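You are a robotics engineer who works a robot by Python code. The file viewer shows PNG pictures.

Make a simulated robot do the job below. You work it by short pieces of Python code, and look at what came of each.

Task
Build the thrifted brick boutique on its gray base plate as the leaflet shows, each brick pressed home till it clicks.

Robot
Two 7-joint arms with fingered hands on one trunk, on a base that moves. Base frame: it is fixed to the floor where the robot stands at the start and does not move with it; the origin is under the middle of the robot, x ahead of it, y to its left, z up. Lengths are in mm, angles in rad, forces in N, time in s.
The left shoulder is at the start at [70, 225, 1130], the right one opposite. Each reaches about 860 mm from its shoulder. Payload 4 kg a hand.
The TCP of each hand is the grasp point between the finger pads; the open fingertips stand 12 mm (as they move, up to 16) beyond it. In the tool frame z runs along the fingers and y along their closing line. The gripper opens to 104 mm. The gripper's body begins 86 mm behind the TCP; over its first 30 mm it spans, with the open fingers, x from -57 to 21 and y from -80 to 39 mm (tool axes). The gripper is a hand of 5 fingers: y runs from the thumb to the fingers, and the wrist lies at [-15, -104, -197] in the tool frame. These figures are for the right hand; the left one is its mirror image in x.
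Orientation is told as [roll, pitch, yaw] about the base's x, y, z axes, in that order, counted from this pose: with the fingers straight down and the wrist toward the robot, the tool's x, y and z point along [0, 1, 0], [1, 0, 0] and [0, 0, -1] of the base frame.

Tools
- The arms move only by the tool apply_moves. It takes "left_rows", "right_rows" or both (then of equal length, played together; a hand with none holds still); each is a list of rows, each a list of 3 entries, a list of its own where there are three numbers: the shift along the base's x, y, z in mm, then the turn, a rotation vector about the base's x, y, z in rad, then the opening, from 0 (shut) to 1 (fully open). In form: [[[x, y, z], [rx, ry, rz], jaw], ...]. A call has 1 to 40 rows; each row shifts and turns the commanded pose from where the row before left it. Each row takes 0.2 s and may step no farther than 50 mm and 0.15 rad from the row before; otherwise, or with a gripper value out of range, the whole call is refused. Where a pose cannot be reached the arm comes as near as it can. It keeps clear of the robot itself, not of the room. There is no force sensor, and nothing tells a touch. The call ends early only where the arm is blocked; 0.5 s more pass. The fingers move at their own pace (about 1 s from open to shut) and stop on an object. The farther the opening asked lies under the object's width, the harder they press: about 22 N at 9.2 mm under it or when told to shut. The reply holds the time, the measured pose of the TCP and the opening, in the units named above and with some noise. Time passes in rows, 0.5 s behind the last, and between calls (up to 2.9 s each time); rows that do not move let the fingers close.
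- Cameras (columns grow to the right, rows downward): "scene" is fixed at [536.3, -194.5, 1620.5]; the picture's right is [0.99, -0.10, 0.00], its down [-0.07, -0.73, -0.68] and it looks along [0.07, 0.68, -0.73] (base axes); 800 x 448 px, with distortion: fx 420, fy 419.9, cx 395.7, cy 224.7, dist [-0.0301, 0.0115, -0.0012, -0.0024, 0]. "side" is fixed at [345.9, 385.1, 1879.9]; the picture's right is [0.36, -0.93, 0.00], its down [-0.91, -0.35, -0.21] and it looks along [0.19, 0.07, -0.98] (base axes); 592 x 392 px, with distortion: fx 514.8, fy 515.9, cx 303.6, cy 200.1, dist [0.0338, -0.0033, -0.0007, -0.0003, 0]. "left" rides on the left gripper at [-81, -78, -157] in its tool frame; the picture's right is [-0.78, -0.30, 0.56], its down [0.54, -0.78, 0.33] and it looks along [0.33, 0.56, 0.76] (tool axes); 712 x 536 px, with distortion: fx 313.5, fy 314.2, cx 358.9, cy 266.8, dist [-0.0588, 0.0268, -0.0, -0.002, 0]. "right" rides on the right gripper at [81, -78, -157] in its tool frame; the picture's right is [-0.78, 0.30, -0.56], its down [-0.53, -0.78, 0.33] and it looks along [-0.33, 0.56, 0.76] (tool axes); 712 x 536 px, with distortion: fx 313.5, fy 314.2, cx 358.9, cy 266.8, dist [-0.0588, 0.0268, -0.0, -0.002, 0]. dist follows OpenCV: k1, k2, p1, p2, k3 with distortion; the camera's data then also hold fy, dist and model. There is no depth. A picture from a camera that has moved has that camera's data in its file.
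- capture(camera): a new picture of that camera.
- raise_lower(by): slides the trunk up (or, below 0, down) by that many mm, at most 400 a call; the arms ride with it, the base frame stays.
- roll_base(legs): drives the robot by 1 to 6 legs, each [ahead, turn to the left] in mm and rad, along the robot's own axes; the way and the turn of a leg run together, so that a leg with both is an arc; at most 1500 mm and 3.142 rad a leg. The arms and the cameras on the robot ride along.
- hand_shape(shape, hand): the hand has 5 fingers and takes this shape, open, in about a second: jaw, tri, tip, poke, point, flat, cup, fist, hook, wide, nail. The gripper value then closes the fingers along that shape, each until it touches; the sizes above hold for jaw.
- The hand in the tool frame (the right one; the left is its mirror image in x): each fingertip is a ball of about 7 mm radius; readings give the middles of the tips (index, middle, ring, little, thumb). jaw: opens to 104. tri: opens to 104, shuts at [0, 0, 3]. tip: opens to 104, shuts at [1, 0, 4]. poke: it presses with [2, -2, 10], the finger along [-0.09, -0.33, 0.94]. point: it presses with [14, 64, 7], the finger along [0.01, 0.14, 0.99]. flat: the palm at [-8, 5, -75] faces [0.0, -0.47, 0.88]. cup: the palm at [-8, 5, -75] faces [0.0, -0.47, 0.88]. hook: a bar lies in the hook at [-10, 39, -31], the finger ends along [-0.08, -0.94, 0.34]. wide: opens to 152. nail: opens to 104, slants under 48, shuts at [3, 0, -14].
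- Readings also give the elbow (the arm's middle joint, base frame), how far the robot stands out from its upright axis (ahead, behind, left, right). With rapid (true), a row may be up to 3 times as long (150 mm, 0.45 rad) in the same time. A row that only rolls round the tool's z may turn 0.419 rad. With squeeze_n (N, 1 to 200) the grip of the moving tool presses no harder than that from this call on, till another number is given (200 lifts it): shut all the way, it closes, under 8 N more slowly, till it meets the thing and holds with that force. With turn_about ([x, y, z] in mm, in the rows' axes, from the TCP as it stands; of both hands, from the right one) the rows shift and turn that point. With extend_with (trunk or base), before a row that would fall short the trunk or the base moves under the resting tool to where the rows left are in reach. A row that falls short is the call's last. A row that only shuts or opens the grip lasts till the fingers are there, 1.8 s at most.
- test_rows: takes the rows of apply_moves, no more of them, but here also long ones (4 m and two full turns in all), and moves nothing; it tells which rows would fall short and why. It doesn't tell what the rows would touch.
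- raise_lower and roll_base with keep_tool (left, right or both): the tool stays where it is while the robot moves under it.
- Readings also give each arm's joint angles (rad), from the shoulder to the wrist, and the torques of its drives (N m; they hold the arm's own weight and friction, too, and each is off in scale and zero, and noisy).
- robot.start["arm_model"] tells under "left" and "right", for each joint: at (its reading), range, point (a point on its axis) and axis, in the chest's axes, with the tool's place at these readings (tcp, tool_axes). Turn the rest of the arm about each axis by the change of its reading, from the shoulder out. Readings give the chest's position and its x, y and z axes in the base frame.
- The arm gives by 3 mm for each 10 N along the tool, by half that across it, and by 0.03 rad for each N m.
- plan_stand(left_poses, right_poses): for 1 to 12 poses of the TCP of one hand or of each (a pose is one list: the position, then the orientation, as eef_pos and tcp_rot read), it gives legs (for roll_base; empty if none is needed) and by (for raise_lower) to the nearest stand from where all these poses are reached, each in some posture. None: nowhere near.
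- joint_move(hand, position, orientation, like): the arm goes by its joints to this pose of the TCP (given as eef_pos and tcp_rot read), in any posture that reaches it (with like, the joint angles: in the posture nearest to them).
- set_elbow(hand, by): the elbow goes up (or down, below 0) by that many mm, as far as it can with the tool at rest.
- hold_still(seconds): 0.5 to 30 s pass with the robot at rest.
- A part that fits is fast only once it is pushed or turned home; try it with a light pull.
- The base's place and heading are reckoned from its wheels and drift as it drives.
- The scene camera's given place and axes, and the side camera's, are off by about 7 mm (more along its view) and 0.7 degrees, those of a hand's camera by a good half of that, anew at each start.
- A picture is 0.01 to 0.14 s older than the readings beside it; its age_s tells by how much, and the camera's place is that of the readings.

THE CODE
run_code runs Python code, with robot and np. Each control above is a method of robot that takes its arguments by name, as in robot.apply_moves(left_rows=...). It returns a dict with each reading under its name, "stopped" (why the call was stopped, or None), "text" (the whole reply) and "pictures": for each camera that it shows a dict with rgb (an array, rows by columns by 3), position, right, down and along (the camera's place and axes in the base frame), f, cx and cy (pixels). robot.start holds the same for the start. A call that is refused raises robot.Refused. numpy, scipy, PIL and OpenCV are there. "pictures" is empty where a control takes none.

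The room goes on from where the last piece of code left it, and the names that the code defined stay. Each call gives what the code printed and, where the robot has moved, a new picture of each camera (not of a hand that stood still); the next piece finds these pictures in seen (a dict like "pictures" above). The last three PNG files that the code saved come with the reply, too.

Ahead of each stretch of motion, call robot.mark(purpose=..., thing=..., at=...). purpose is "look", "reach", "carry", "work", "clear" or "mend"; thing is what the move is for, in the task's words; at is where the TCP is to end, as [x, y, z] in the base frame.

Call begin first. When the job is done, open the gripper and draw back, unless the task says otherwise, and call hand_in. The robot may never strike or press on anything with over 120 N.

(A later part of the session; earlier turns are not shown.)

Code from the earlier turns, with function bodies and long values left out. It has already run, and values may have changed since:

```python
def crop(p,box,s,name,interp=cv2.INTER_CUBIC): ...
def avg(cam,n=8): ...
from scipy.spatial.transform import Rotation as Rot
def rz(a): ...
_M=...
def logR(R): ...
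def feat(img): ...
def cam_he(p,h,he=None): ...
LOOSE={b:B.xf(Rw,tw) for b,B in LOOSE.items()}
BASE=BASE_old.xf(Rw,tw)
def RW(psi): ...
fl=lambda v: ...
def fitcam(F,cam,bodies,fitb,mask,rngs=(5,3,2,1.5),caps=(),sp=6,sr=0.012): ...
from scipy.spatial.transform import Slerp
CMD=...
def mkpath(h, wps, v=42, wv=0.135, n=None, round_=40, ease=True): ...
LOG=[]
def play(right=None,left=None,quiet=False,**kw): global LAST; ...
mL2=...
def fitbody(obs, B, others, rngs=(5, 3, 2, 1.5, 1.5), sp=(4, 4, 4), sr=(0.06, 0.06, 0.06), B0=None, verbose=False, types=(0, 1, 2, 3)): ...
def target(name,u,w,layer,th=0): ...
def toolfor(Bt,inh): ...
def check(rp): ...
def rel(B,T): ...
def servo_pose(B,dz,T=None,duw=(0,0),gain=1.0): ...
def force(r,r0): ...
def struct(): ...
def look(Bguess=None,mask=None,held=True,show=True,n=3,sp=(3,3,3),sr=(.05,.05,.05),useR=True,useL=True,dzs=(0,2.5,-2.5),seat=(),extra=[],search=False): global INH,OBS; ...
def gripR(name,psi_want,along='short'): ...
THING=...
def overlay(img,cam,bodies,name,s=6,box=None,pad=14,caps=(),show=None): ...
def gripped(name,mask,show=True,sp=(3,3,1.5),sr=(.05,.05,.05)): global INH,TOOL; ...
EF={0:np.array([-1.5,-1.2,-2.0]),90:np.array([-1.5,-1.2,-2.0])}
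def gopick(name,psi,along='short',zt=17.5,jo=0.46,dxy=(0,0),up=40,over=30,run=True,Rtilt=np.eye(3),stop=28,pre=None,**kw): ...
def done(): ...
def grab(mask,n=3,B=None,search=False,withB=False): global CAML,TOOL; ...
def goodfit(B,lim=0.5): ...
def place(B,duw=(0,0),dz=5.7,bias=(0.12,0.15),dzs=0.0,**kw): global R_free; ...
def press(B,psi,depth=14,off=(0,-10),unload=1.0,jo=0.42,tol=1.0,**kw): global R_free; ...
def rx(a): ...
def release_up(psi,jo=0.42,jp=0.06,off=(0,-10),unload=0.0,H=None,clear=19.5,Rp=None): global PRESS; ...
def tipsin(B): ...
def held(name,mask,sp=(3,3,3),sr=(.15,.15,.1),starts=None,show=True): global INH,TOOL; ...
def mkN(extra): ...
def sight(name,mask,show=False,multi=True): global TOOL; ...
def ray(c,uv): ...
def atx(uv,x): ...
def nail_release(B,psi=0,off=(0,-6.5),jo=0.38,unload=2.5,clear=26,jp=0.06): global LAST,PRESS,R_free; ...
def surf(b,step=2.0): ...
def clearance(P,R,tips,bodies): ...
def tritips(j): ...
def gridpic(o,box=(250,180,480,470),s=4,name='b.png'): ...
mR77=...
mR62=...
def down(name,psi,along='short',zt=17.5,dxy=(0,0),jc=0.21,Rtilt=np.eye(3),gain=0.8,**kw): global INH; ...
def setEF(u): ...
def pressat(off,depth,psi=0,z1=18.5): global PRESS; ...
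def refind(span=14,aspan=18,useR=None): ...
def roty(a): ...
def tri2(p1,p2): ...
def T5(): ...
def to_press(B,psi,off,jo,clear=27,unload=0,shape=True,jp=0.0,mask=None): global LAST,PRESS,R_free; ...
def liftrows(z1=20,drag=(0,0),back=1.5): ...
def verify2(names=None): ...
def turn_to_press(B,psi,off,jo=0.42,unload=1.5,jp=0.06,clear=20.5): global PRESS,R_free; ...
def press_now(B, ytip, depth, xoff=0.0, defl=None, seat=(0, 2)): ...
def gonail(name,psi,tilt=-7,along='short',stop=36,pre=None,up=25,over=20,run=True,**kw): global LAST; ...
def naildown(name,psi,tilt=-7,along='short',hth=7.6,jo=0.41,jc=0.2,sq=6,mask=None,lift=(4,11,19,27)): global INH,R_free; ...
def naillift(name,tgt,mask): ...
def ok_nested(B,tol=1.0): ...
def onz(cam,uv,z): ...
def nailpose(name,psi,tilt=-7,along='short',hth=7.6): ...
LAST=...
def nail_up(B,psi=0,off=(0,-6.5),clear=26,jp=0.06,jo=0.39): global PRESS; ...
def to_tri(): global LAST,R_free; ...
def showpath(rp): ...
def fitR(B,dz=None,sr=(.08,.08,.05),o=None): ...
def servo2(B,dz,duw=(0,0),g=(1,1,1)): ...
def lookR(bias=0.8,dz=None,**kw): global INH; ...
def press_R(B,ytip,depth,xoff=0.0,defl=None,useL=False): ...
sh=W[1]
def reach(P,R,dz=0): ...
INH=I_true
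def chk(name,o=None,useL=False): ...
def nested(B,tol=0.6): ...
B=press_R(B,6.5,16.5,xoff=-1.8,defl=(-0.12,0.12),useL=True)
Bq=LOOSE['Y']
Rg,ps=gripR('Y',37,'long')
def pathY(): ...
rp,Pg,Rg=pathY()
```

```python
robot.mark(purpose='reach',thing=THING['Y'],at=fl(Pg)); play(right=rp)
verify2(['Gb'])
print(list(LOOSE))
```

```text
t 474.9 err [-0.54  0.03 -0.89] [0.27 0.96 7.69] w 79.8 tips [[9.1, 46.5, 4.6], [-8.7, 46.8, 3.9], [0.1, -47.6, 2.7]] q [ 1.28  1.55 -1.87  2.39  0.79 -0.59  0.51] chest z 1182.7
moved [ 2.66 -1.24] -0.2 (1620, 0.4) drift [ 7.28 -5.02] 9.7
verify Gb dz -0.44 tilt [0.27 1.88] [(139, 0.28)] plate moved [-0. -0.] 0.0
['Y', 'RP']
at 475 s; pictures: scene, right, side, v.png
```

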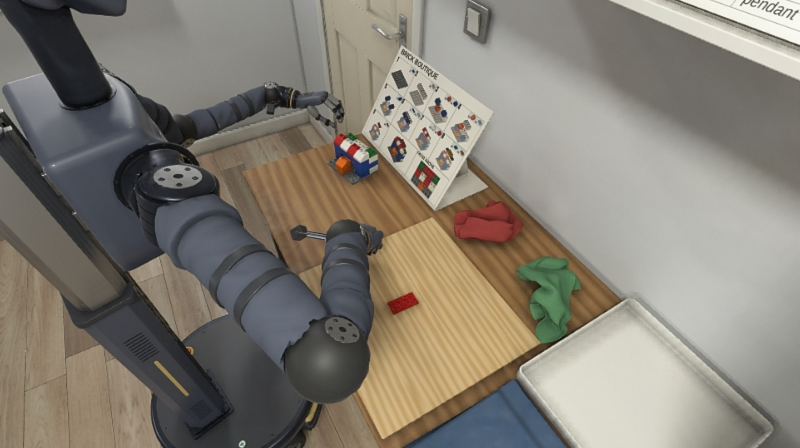

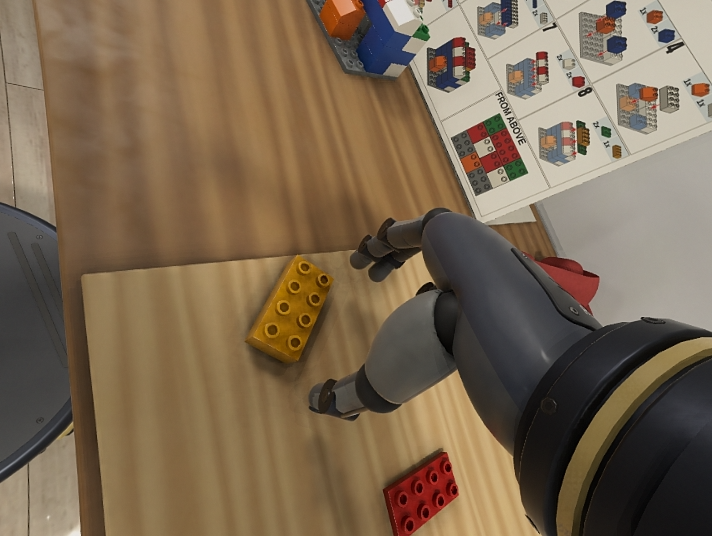

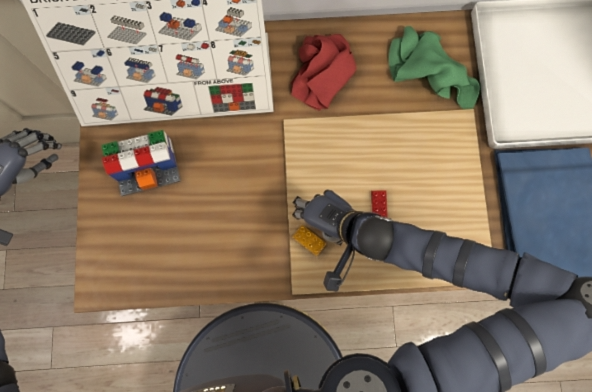

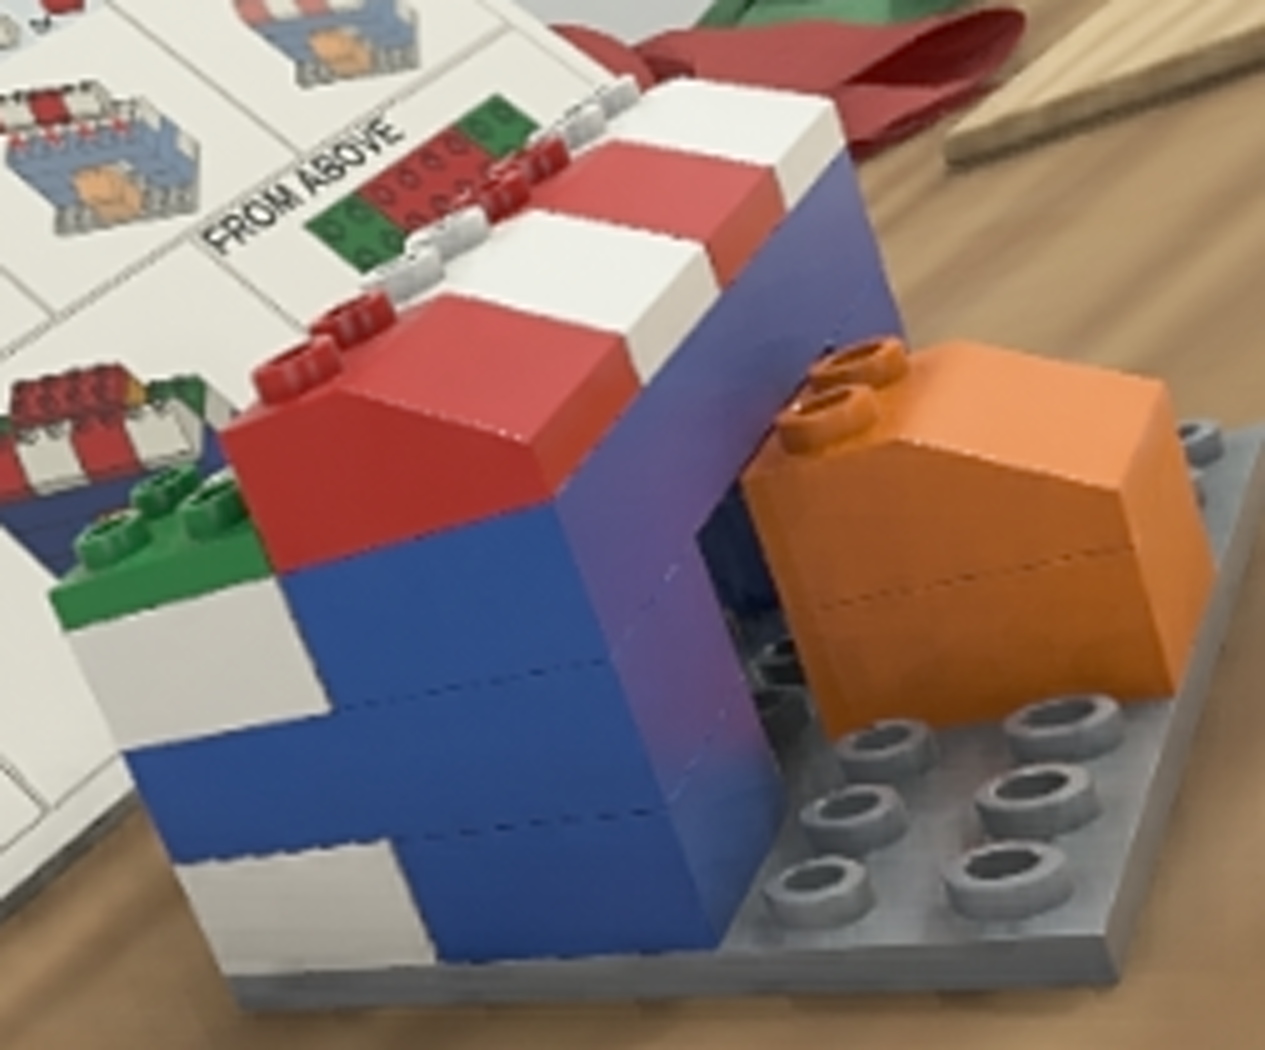

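```python
B=sight('Y',mR77,show=True)
print(LAST['right_fingertips'])
```

```text
Y shift [ 0.03  0.03 -0.  ] 0.02 [(489, 0.22)] tool-cmd [-0.44 -0.28 -1.37]
[[9.1, 46.5, 4.6], [-8.7, 46.8, 3.9], [-25.1, -8.0, -56.0], [-37.2, -7.8, -62.5], [0.1, -47.6, 2.7]]
at 475 s; pictures: a.png
```

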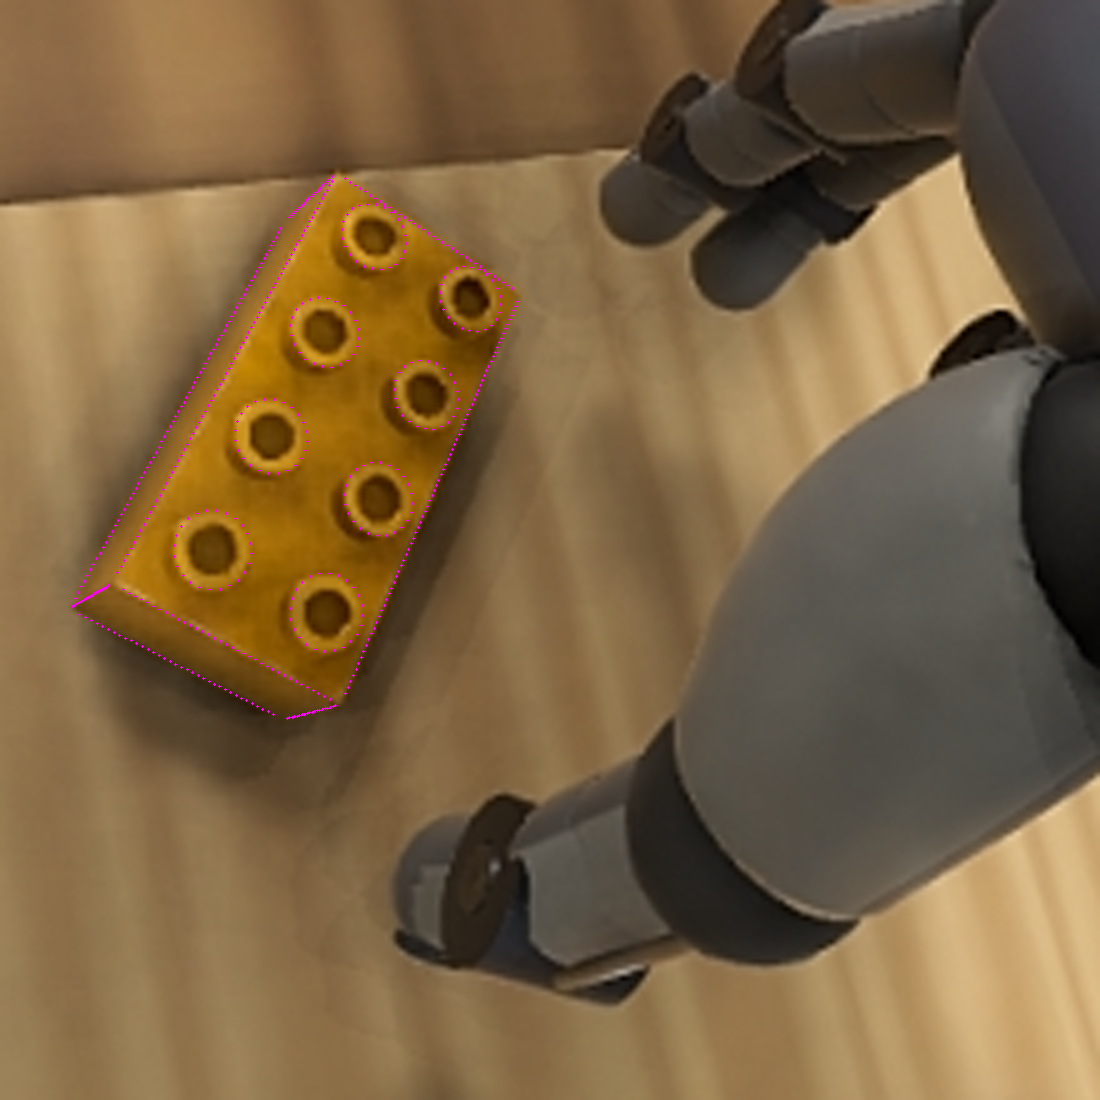

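```python
ok=down('Y',37,'long',zt=20.0,dxy=(-2,0),jc=0.52,Rtilt=rx(-1.4))
if ok:
    B=gripped('Y',mR62,show=False); print(tipsin(B))
    o=avg('right',2); cam=fitcam(feat(o['f32']),cam_he(o,'right'),[B,LOOSE['RP']],[B,LOOSE['RP']],mR62,(2,1.5),sp=1.5,sr=0.004)
    overlay(o['rgb'],cam,[B],'a.png',5,(260,220,440,430))
```

```text
t 477.3 err [-1.61  1.04  0.52] [-1.93  5.75  5.38] w 58.0 tips [[8.7, 36.7, 4.4], [-9.4, 35.6, 3.5], [0.5, -36.4, 3.3]] q [ 1.19  1.49 -1.91  2.43  0.48 -0.59  0.77] chest z 1182.7
gripped Y t=[ 0.14  1.54 21.77] rpy=[179.98   0.09  90.65] [(367, 0.25)] lift -0.64 tilt [ 0.41 -1.23]
[[35.1, 9.0, 17.3], [34.2, -9.2, 18.2], [-37.9, -0.1, 18.5]]
at 477 s; pictures: scene, right, side, a.png
```

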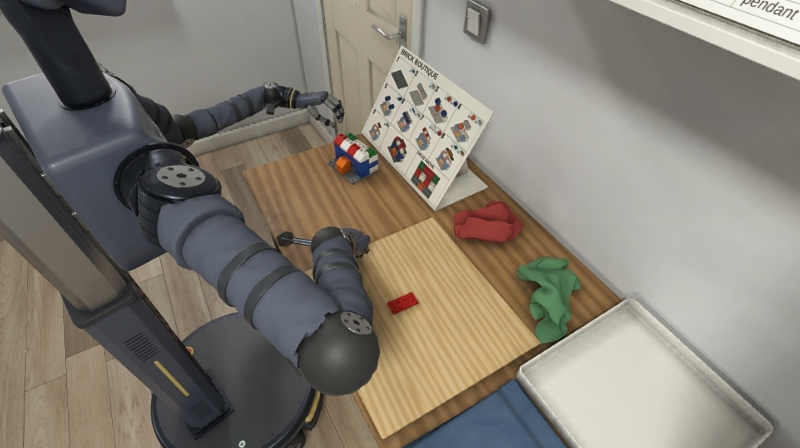

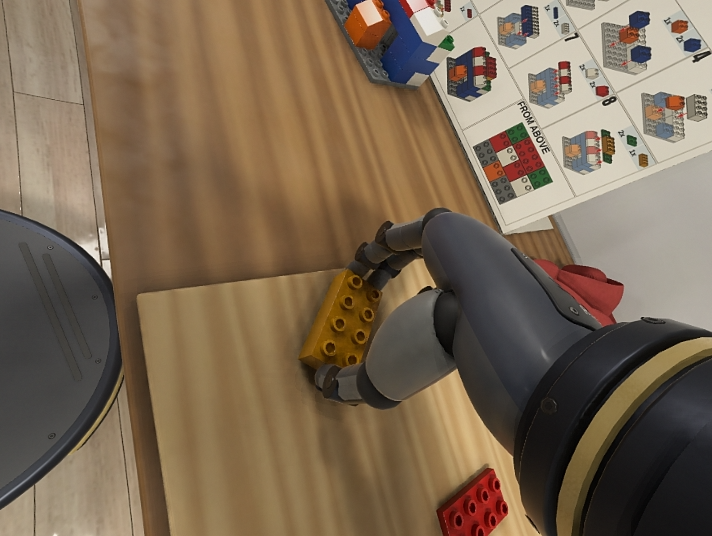

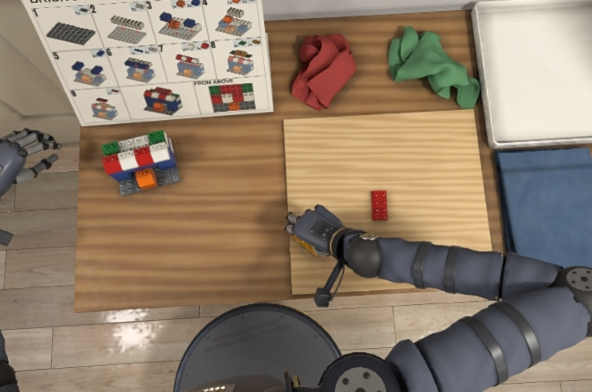

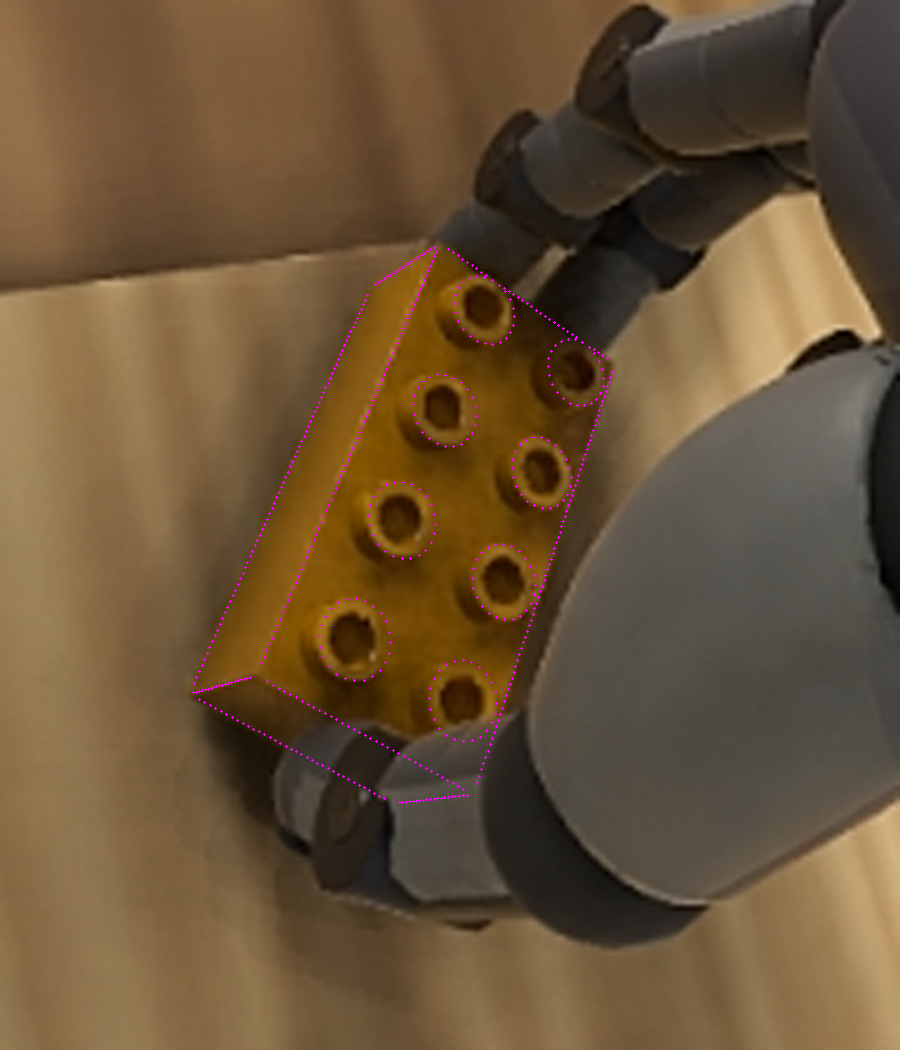

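```python
for t,P,R,r in LOG:
    if 52<r['right_gripper_width']<66: print(t,r['right_gripper_width'],[r['right_fingertips'][i] for i in (0,1,4)])
```

```text
179.7 57.3 [[9.0, 36.2, 3.5], [-9.0, 35.9, 4.0], [0.4, -37.6, 3.3]]
183.6 57.6 [[9.0, 36.2, 3.5], [-9.0, 35.9, 4.0], [-0.1, -38.8, 3.0]]
184.4 57.6 [[9.0, 36.2, 3.5], [-9.0, 35.9, 4.0], [-0.1, -38.8, 3.0]]
185.2 57.6 [[9.0, 36.2, 3.5], [-9.0, 35.9, 4.0], [-0.1, -38.8, 3.0]]
196.1 55.8 [[8.0, 36.7, 4.1], [-8.0, 37.5, 4.2], [0.0, -36.0, 2.9]]
200.8 58.1 [[8.0, 36.7, 4.1], [-8.8, 35.5, 4.6], [-0.1, -37.3, 3.0]]
201.7 58.1 [[8.0, 36.7, 4.1], [-8.8, 35.5, 4.6], [-0.1, -37.3, 3.0]]
202.5 58.1 [[8.0, 36.7, 4.1], [-8.8, 35.5, 4.6], [-0.1, -37.3, 3.0]]
218.4 57.0 [[8.5, 35.1, 4.3], [-9.2, 34.6, 3.6], [0.1, -37.7, 2.4]]
223.1 57.7 [[9.0, 35.7, 3.9], [-7.6, 34.8, 3.3], [0.1, -37.7, 2.4]]
224.2 57.7 [[9.0, 35.7, 3.9], [-7.6, 34.8, 3.3], [0.1, -37.7, 2.4]]
225.0 57.8 [[8.5, 34.1, 4.6], [-7.6, 34.8, 3.3], [0.9, -38.5, 2.5]]
477.3 58.0 [[8.7, 36.7, 4.4], [-9.4, 35.6, 3.5], [0.5, -36.4, 3.3]]
at 477 s; pictures: none, as the robot has not moved
```

```python
MASK=mR62
INH.t=INH.t+np.array([0.4,-0.4,-0.65])
def tilted(T,rw): return T.moved(np.zeros(3),BASE.R@np.radians([0,rw,0]))
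best=min((0,180),key=lambda th:np.linalg.norm(logR(toolfor(target('Y',0,32,3,th),INH)[1]@RW(90).T)))
TSPEC=('Y',0,32,3,best); TGT=target(*TSPEC); EF[90]=np.array([-0.5,0.7,-1.8])
Ph,Rh=toolfor(tilted(TGT,-2.5).moved(BASE.R@np.array([1,4,13.]),[0,0,0]),INH); Ph=Ph-BASE.R@EF[90]
P0,R0_,j=CMD['right']; out=-R0_[:,0]; out[2]=0; fw=R0_[:,1].copy(); fw[2]=0; sl=Slerp([0,1],Rot.from_matrix([R0_,Rh])); zt=Ph[2]+32
A=P0+out*3+[0,0,6]; B1=P0+out*24+fw*12+[0,0,24]; B2=P0+out*45+fw*75+[0,0,58]; d=Ph-B2; d[2]=0; d/=np.linalg.norm(d)
C1=np.r_[(Ph-d*150)[:2],zt]; C2=np.r_[(Ph-d*35)[:2],zt]
rp=[(A,R0_,j)]; sv=list(CMD['right']); CMD['right']=list(rp[0])
rp+=mkpath('right',[(B1,R0_,j),(B2,sl(.15).as_matrix(),j),(C1,sl(.68).as_matrix(),j),(C2,sl(.95).as_matrix(),j),(Ph+[0,0,24],Rh,j),(Ph+[0,0,10],Rh,j)],round_=22)+[(Ph+[0,0,3.5],Rh,j),(Ph,Rh,j)]; CMD['right']=sv
for P,R,_ in rp:
    b=INH.xf(R,P); print(np.round(BASE.R.T@(b.t-BASE.t),1),reach(P,R))
print(check(rp),TSPEC)
for P,R,_ in rp[-4:]: print(clearance(P,R,LAST['right_fingertips'],struct()))
```

```text
[ 298.6 -242.9   16. ] 258.1
[ 305.5 -226.4   29.3] 265.6
[ 298.8 -193.    49.1] 286.9
[ 286.  -159.5   67. ] 313.4
[ 254.8 -136.3   76.6] 335.1
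[ 222.  -114.2   85.3] 360.2
[189.2 -92.   94. ] 389.1
[156.4 -69.8 102.8] 421.3
[123.5 -47.5 110.7] 456.3
[ 90.  -24.8 111.1] 493.7
[ 56.4  -2.  111.1] 532.8
[ 23.   20.7 109. ] 572.5
[ 3.1 34.2 99.7] 596.1
[ 1.5 35.3 89.1] 598.8
[ 1.5 35.3 82.6] 599.6
[ 1.5 35.3 79.1] 600.1
True ('Y', 0, 32, 3, 180)
[]
[('WSa', np.float64(14.3)), ('RSa', np.float64(13.0))]
[('WSa', np.float64(9.0)), ('RSa', np.float64(8.8)), ('Gb', np.float64(13.5))]
[('WSb', np.float64(14.9)), ('WSa', np.float64(6.4)), ('RSa', np.float64(6.2)), ('Ga', np.float64(13.4)), ('Gb', np.float64(10.0))]
at 477 s; pictures: scene, side
```

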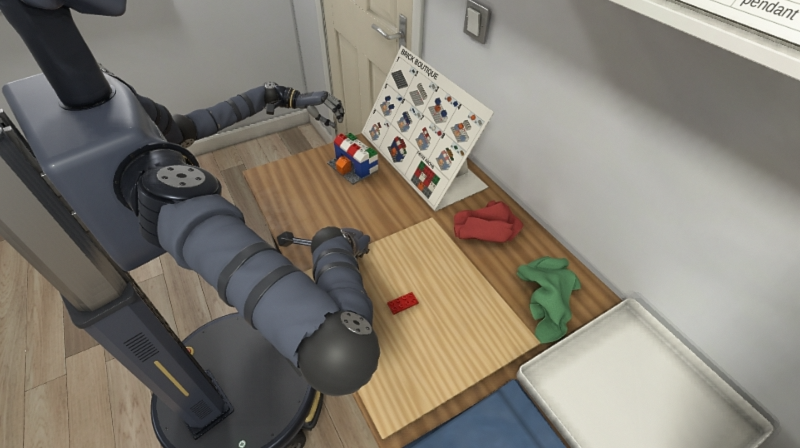

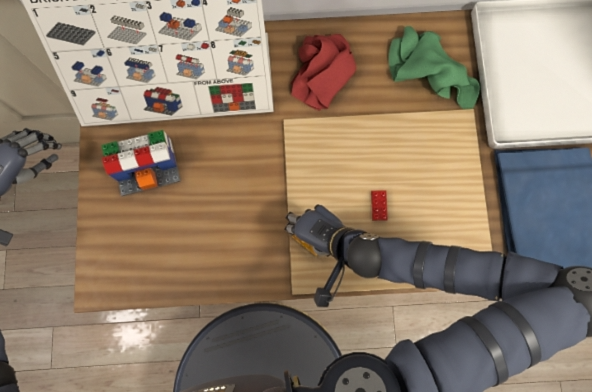

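```python
robot.mark(purpose='carry',thing=THING['Y'],at=fl(toolfor(TGT,INH)[0])); LOOSE.pop('Y'); play(right=rp)
R_free=LAST
B=look(); print(B.sd)
```

```text
t 480.9 err [-0.34  1.04 -0.54] [-4.15  0.86  3.37] w 57.8 tips [[9.4, 37.0, 3.4], [-7.8, 36.0, 4.3], [0.5, -36.4, 3.3]] q [ 1.43  0.09 -1.57  0.85  1.96 -1.09 -0.96] chest z 1181.5
plate moved [0.08 0.08] -0.00 fitR (1977, 0.31) fitL (1622, 0.36)
Y off uwz [ 1.75  2.64 14.18] rot [-0.52 -3.47  0.47] fit [(371, 0.3), (202, 0.45)] | tool-cmd [-1.   -0.02 -1.74] [-0.34 -0.16  0.24] inh [ 1.   -0.17 20.07] [-179.84   -0.72   90.42]
[0.11 0.1  0.1  0.26 0.27 0.15]
at 481 s; pictures: scene, right, side, a.png
```

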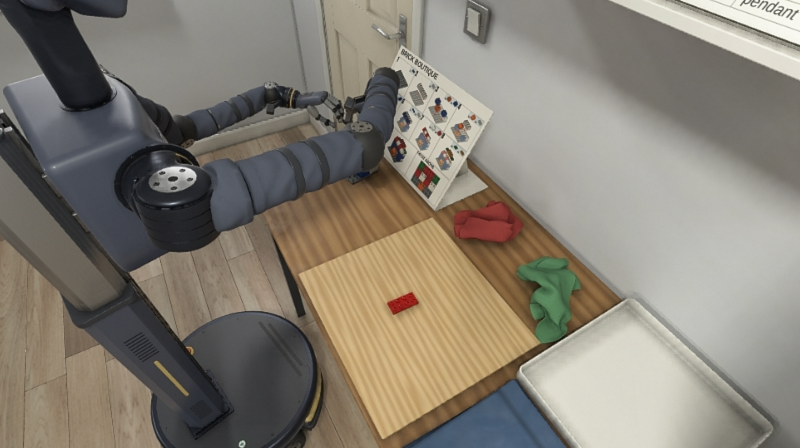

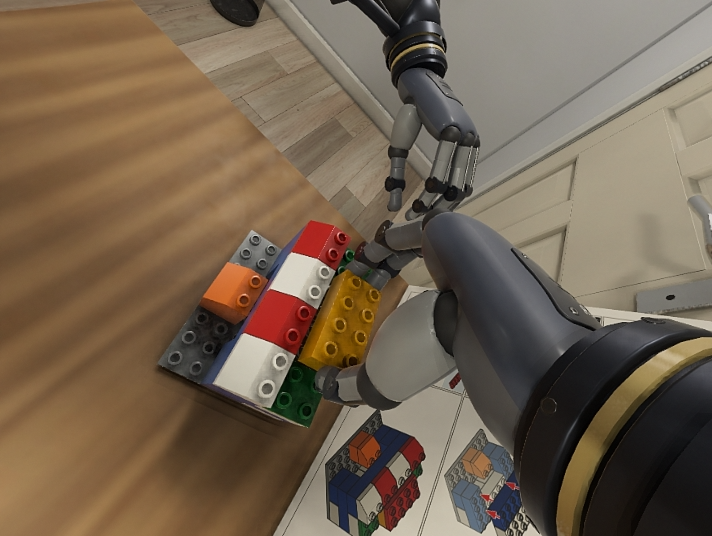

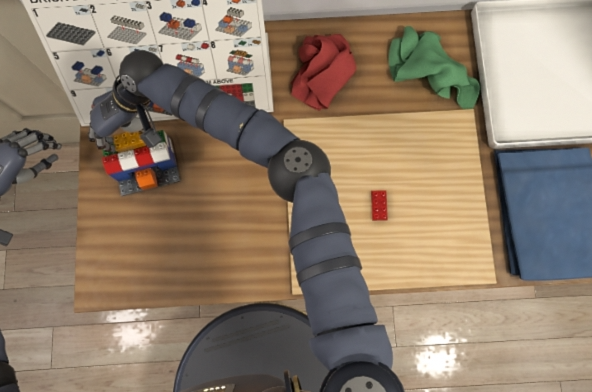

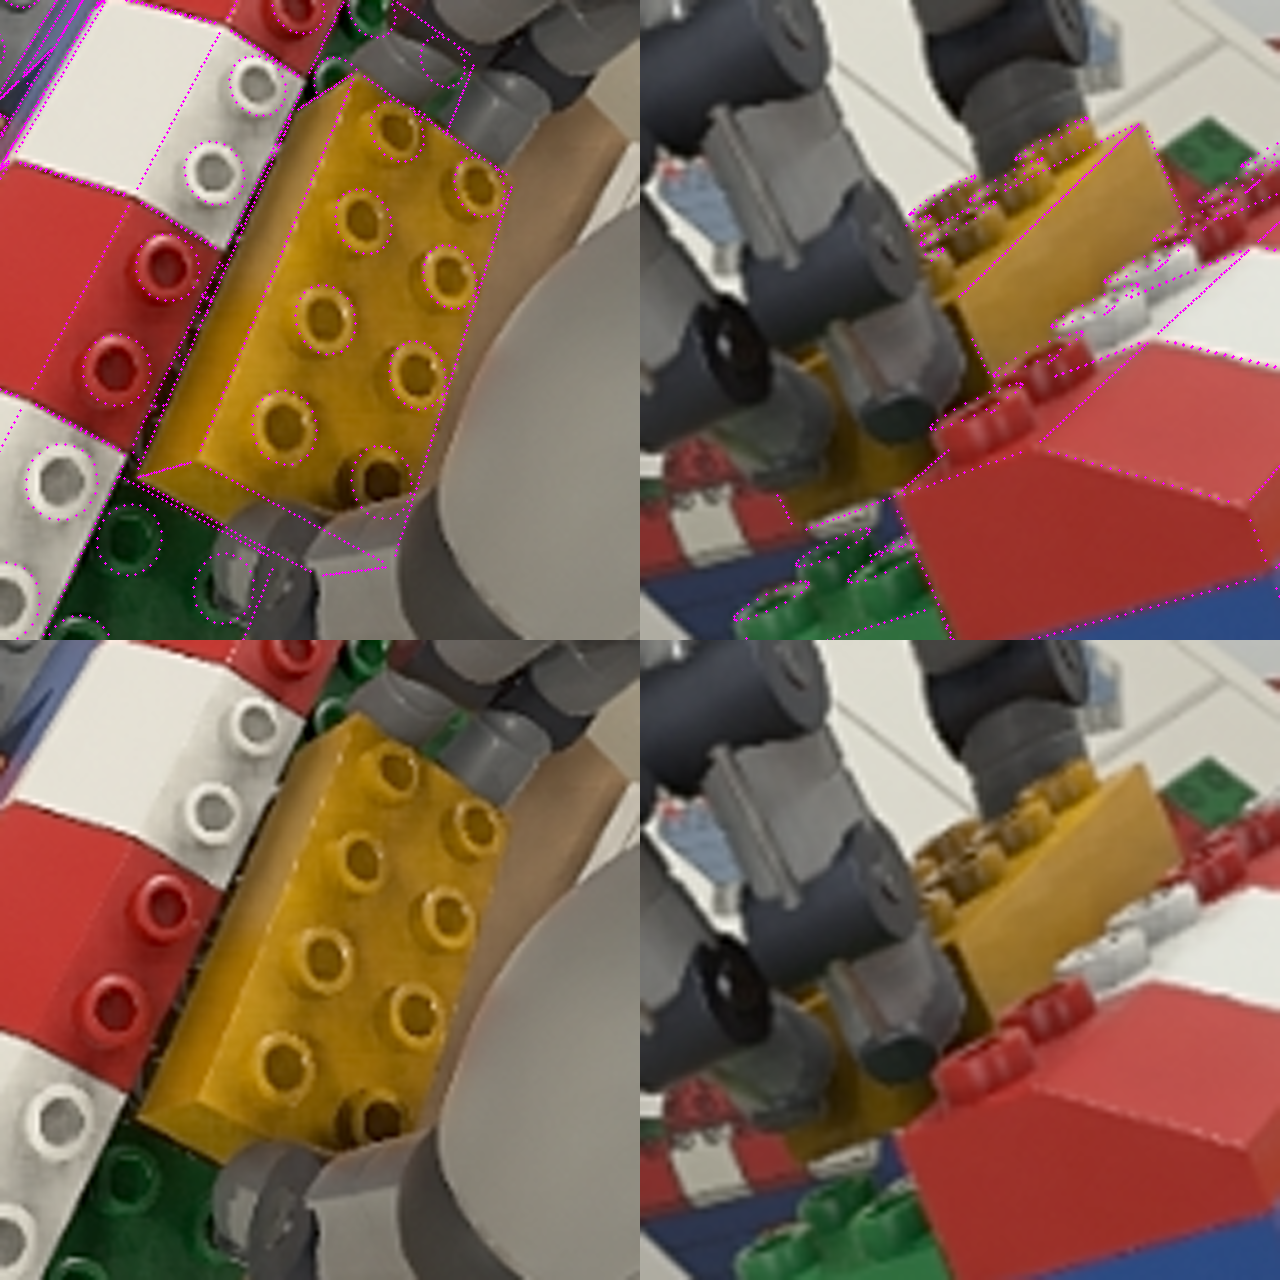

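```python
P1,R1=servo_pose(B,6.9,T=tilted(TGT,-2.8),duw=(1.0,0.6)); j=CMD['right'][2]; h=CMD['right'][0][2]-P1[2]
play(right=[(P1+[0,0,h*.7],R1,j),(P1+[0,0,h*.3],R1,j),(P1,R1,j)])
B=look(); print('force',force(LAST,R_free))
```

```text
t 481.8 err [-0.97  1.66 -0.58] [-2.62  1.22  2.8 ] w 57.8 tips [[9.4, 37.0, 3.4], [-7.8, 36.0, 4.3], [0.5, -36.4, 3.3]] q [ 1.41  0.12 -1.57  0.89  1.94 -1.05 -0.95] chest z 1181.5
plate moved [0.25 0.03] -0.02 fitR (1981, 0.29) fitL (1646, 0.38)
Y off uwz [1.24 0.54 6.73] rot [ 0.16 -3.26 -0.1 ] fit [(304, 0.19), (179, 0.24)] | tool-cmd [-0.64 -0.14 -1.81] [-0.13 -0.12  0.16] inh [ 0.99 -0.32 20.17] [-179.79   -1.21   90.45]
force [-1.13 -0.17 -0.84]
at 482 s; pictures: scene, right, side, a.png
```

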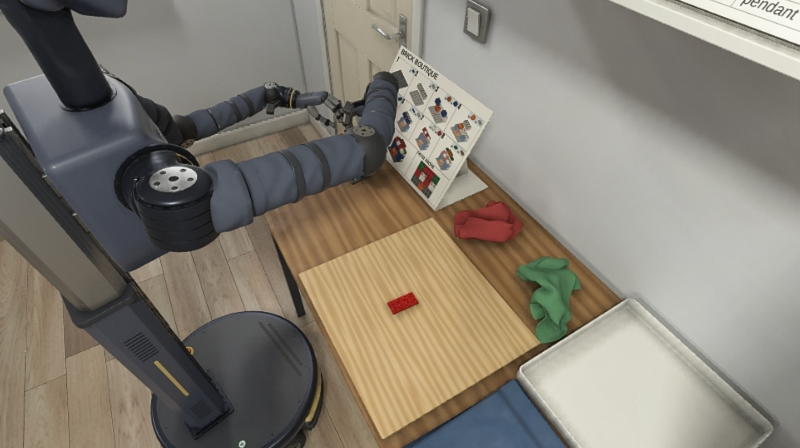

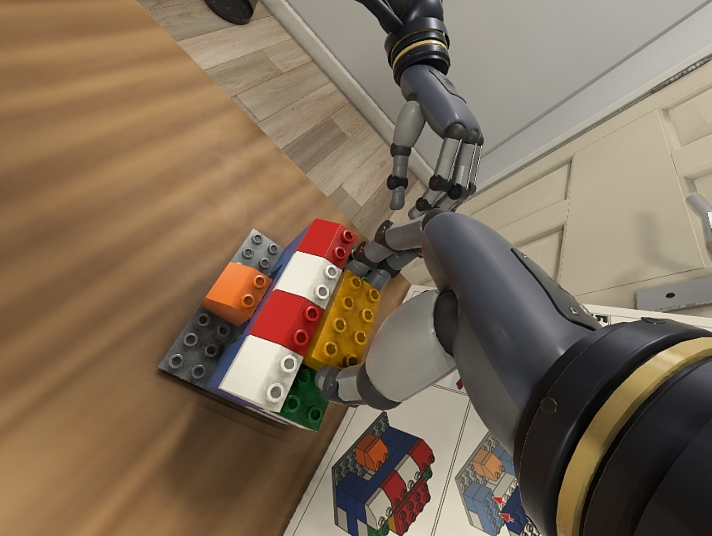

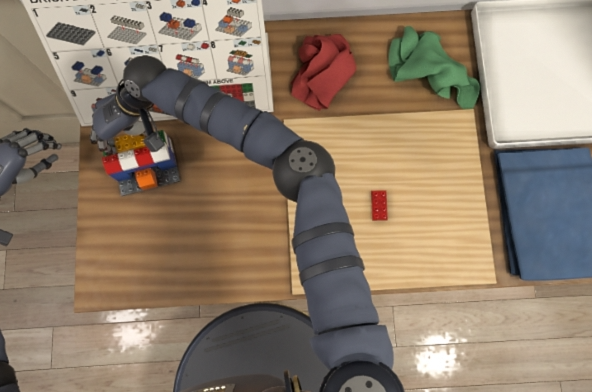

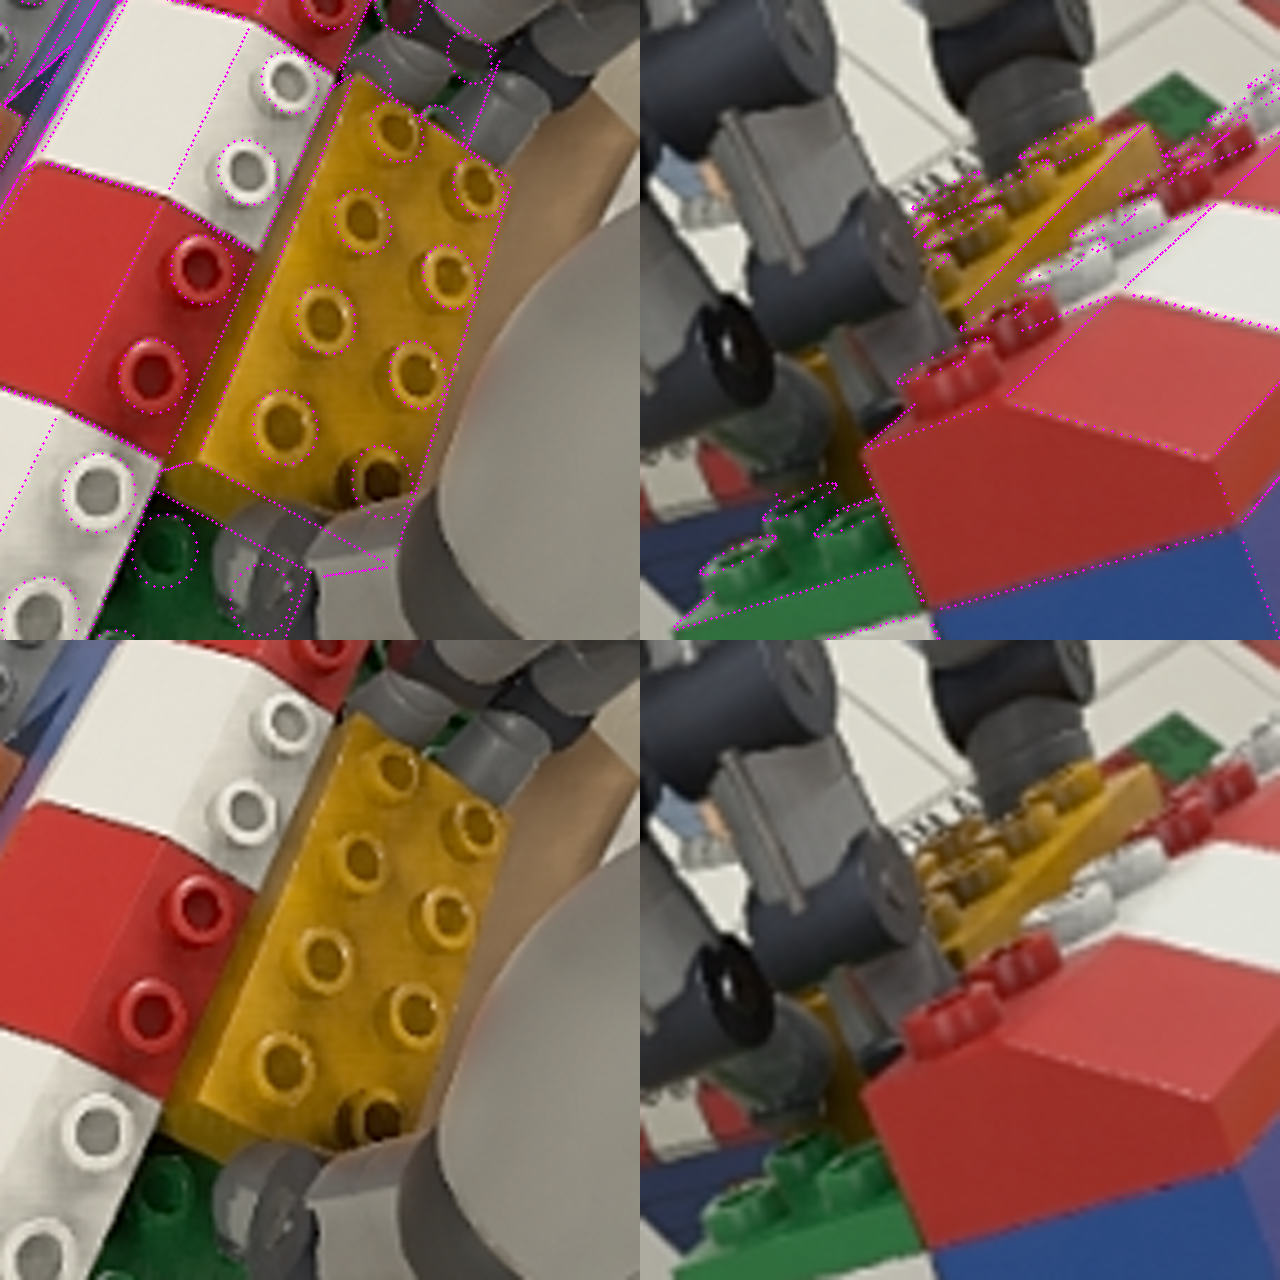

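```python
j=CMD['right'][2]
rp=[servo_pose(B,dz,T=tilted(TGT,tw),duw=duw)+(j,) for dz,tw,duw in ((6.7,-3.2,(0.0,0.0)),(6.5,-3.0,(-0.9,-0.3)),(5.3,-1.6,(-1.0,-0.3)),(3.9,-0.4,(-0.9,-0.3)),(2.2,0,(-0.6,-0.2)))]
play(right=rp)
B=look(seat=(3.6,)); print('force',force(LAST,R_free))
```

```text
t 483.3 err [-0.51  0.11 -0.18] [-4.6  -5.94  2.15] w 57.2 tips [[7.3, 37.6, 3.9], [-8.6, 36.4, 3.7], [1.0, -37.0, 3.0]] q [ 1.38  0.14 -1.54  0.9   1.96 -1.02 -0.98] chest z 1181.6
plate moved [-1.86 -0.72] -0.27 fitR (1944, 0.28) fitL (1608, 0.35)
Y off uwz [0.21 0.5  3.24] rot [-0.29 -1.18 -1.22] fit [(295, 0.24), (179, 0.56)] | tool-cmd [-1.69 -0.38 -0.75] [ 0.07 -0.41  0.22] inh [ 0.84 -0.37 20.18] [-179.35   -2.12   91.98]
force [ 0.04 -0.57 -2.17]
at 483 s; pictures: scene, right, side, a.png
```

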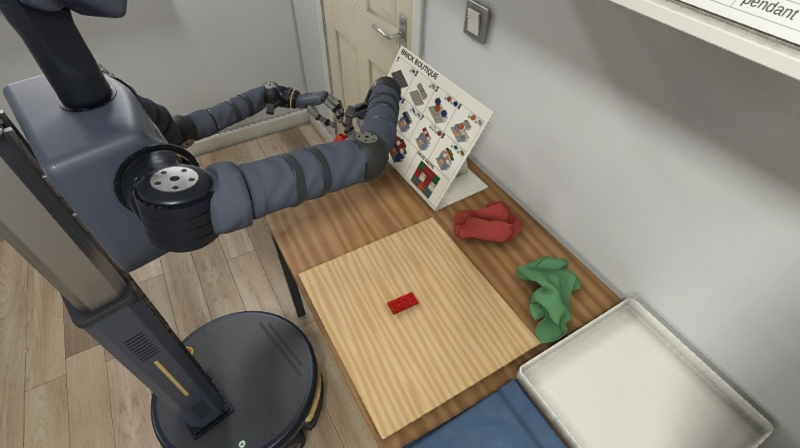

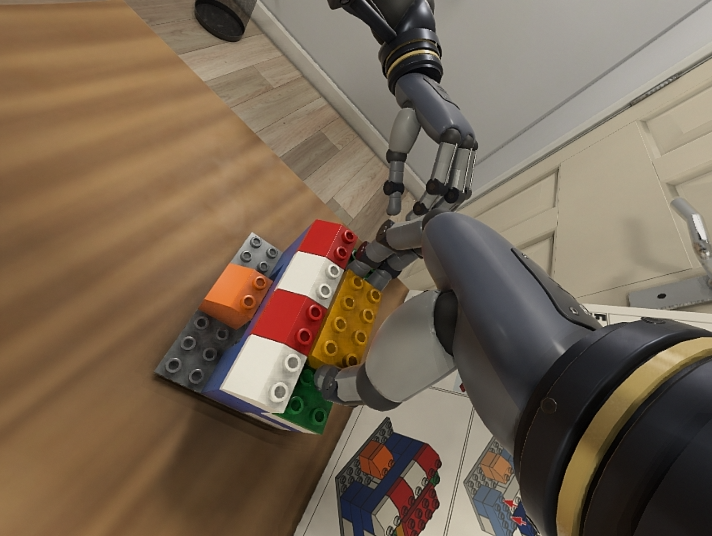

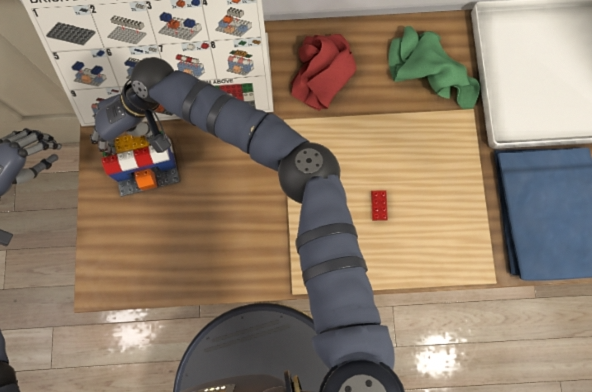

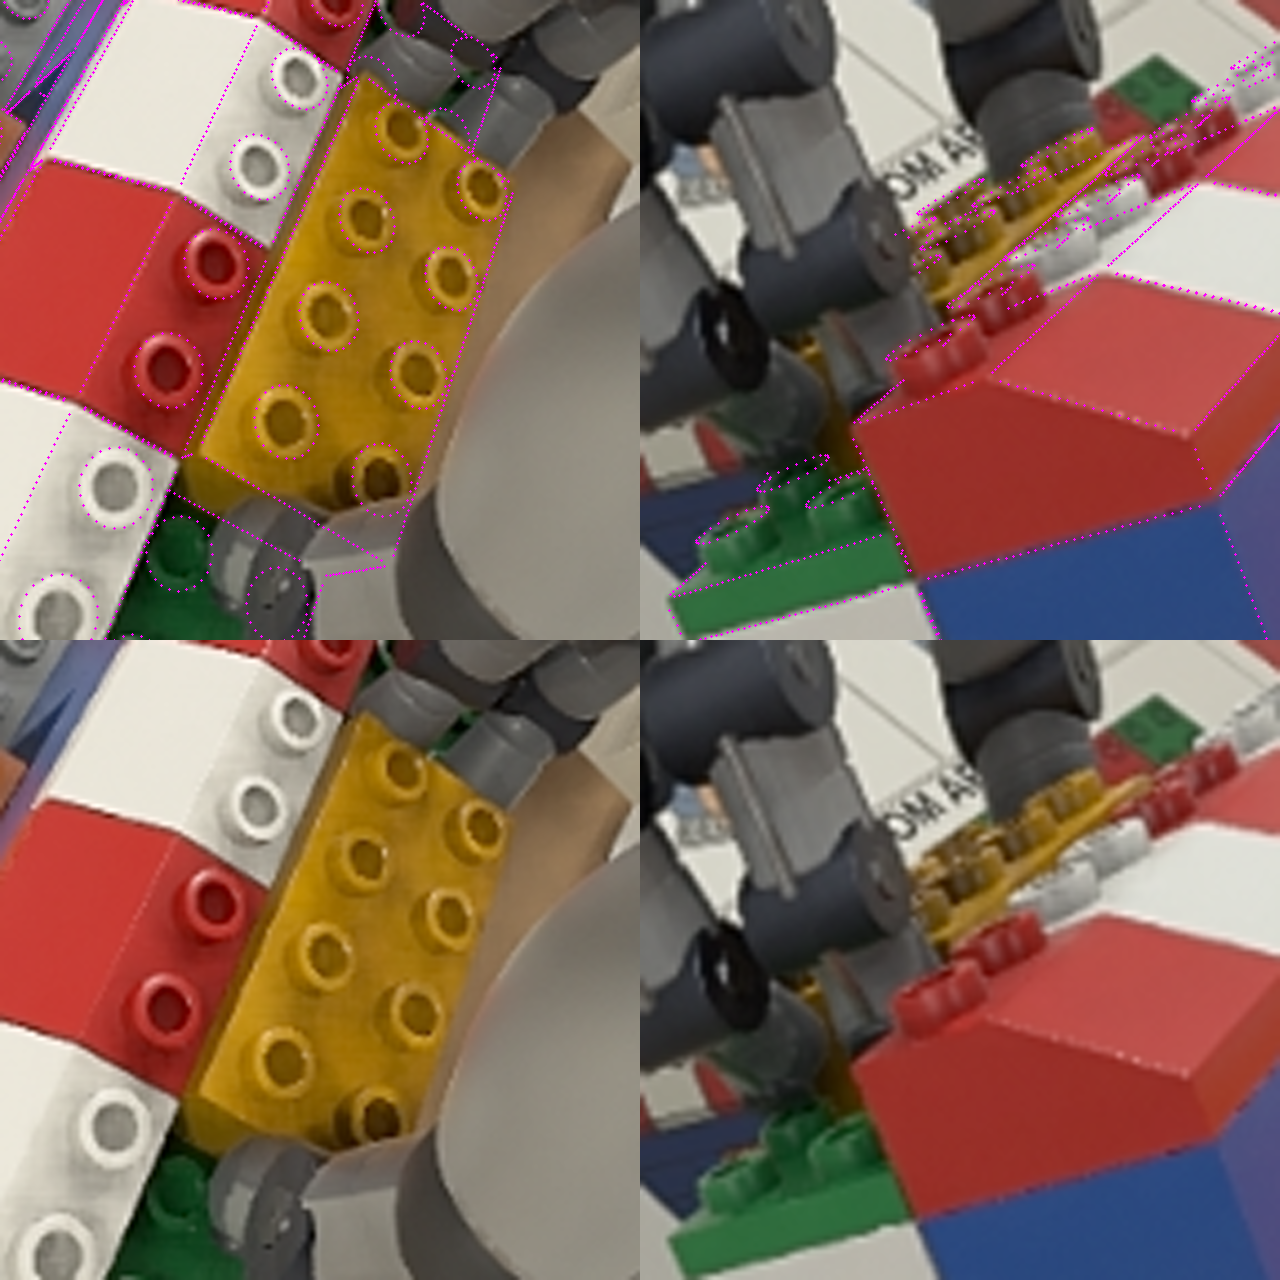

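```python
B1=fitR(B)
for dz in (3.0,3.4,3.8,4.2): fitR(B,dz)
o=OBS; S=struct()
for dz,tw in ((3.4,0),(3.9,0),(3.7,0.6),(4.2,0)):
    B0=tilted(TGT,tw).moved(np.array([0,0,dz]),[0,0,0])
    Bx=fitbody([(o['Fr'],o['cr'],MASK,()),(o['Fl'],o['cl'],mL2,o['caps'])],B0,S,rngs=(1.5,1.2,1.2),sp=(3,3,3),sr=(.05,.05,.05)); print(dz,rel(Bx,TGT),Bx.q)
crop(np.clip(255*(o['pr']['f32']/255.)**.8,0,255).astype(np.uint8),(290,230,400,400),7,'b.png')
```

```text
R-only None off [-0.7   0.69  2.73] rot [-0.43  0.24 -0.73] [(296, 0.18)] sd [0.25 0.69 0.73 0.62 0.55 0.27]
R-only 3.0 off [-0.51  0.51  3.  ] rot [-0.57  0.11 -0.78] [(291, 0.18)] sd [0.22 0.21 0.03 0.43 0.52 0.26]
R-only 3.4 off [-0.24  0.25  3.4 ] rot [-0.79 -0.08 -0.85] [(286, 0.19)] sd [0.22 0.21 0.03 0.43 0.53 0.25]
R-only 3.8 off [ 0.05 -0.01  3.8 ] rot [-1.01 -0.28 -0.93] [(286, 0.2)] sd [0.22 0.21 0.03 0.43 0.52 0.25]
R-only 4.2 off [ 0.31 -0.28  4.2 ] rot [-1.25 -0.46 -1.02] [(287, 0.21)] sd [0.22 0.21 0.03 0.42 0.52 0.25]
3.4 (array([0.23, 0.45, 3.31]), array([-0.33, -1.15, -1.19])) [(293, 0.23), (176, 0.47)]
3.9 (array([-0.01,  0.2 ,  3.62]), array([-0.66, -0.34, -0.98])) [(284, 0.2), (176, 0.4)]
3.7 (array([-0.02,  0.2 ,  3.61]), array([-0.67, -0.32, -0.97])) [(284, 0.2), (175, 0.41)]
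4.2 (array([0.02, 0.19, 3.64]), array([-0.66, -0.36, -0.96])) [(283, 0.2), (178, 0.41)]
at 483 s; pictures: b.png
```

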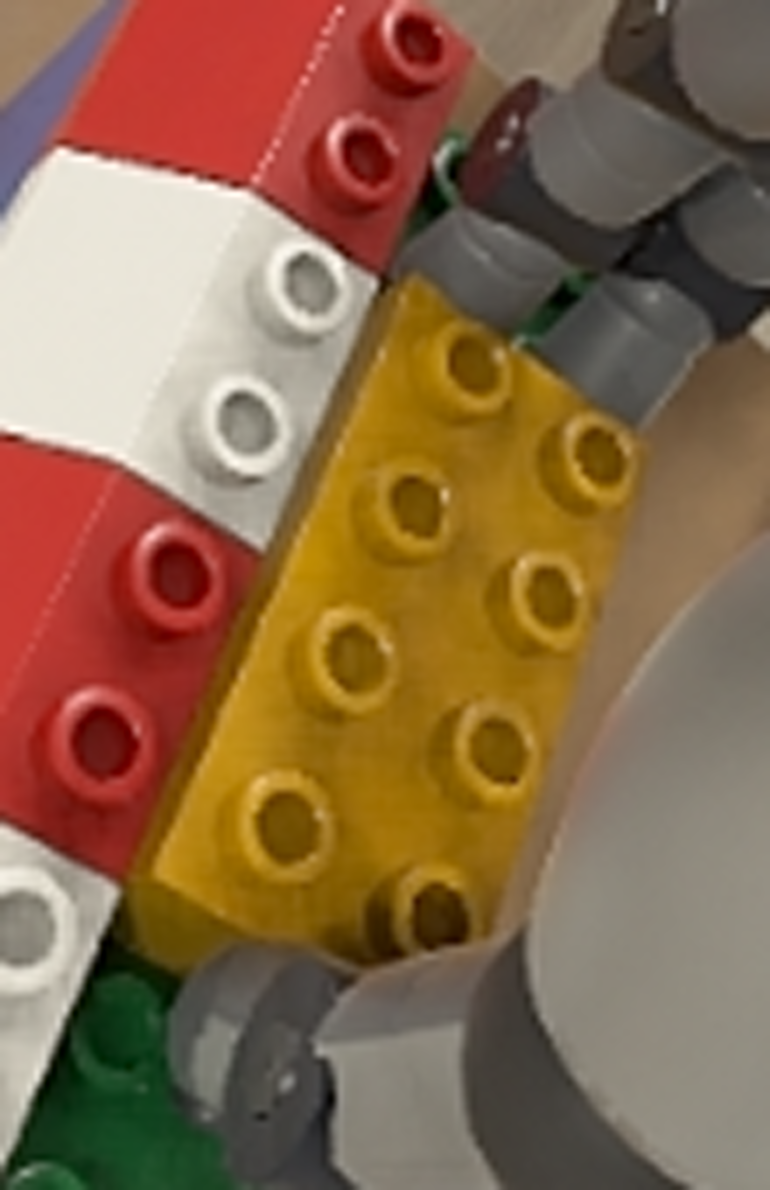

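```python
B=Bx
P,R,j=CMD['right']; dR=rz(np.radians(1.1)); d=BASE.R@np.array([0.3,-0.2,0])
play(right=[(P+d*.6+[0,0,0.3],dR@R,j),(P+d+[0,0,-0.7],dR@R,j)])
B=look(seat=(3.4,3.9),dzs=(0,)); print('force',force(LAST,R_free))
for dz in (3.2,3.6): fitR(B,dz)
```

```text
t 484.0 err [-0.12  0.28  0.52] [-6.47  1.34  0.09] w 57.6 tips [[7.3, 37.6, 3.9], [-8.6, 36.4, 3.7], [1.0, -37.0, 3.0]] q [ 1.38  0.13 -1.53  0.88  1.97 -1.05 -1.01] chest z 1181.6
plate moved [0.15 0.46] -0.07 fitR (1882, 0.29) fitL (1628, 0.36)
Y off uwz [0.29 0.36 3.24] rot [-0.46 -1.09 -0.09] fit [(295, 0.24), (182, 0.65)] | tool-cmd [-1.6   0.15  0.1 ] [-0.37 -0.32  0.06] inh [ 0.7  -0.28 20.35] [-179.6    -2.11   91.86]
force [-1.29  0.38 -5.28]
R-only 3.2 off [-0.28  0.2   3.2 ] rot [-0.93  0.07  0.33] [(288, 0.18)] sd [0.22 0.21 0.03 0.43 0.52 0.25]
R-only 3.6 off [ 0.01 -0.06  3.6 ] rot [-1.15 -0.14  0.26] [(286, 0.18)] sd [0.22 0.21 0.03 0.43 0.52 0.25]
at 484 s; pictures: scene, side, a.png
```

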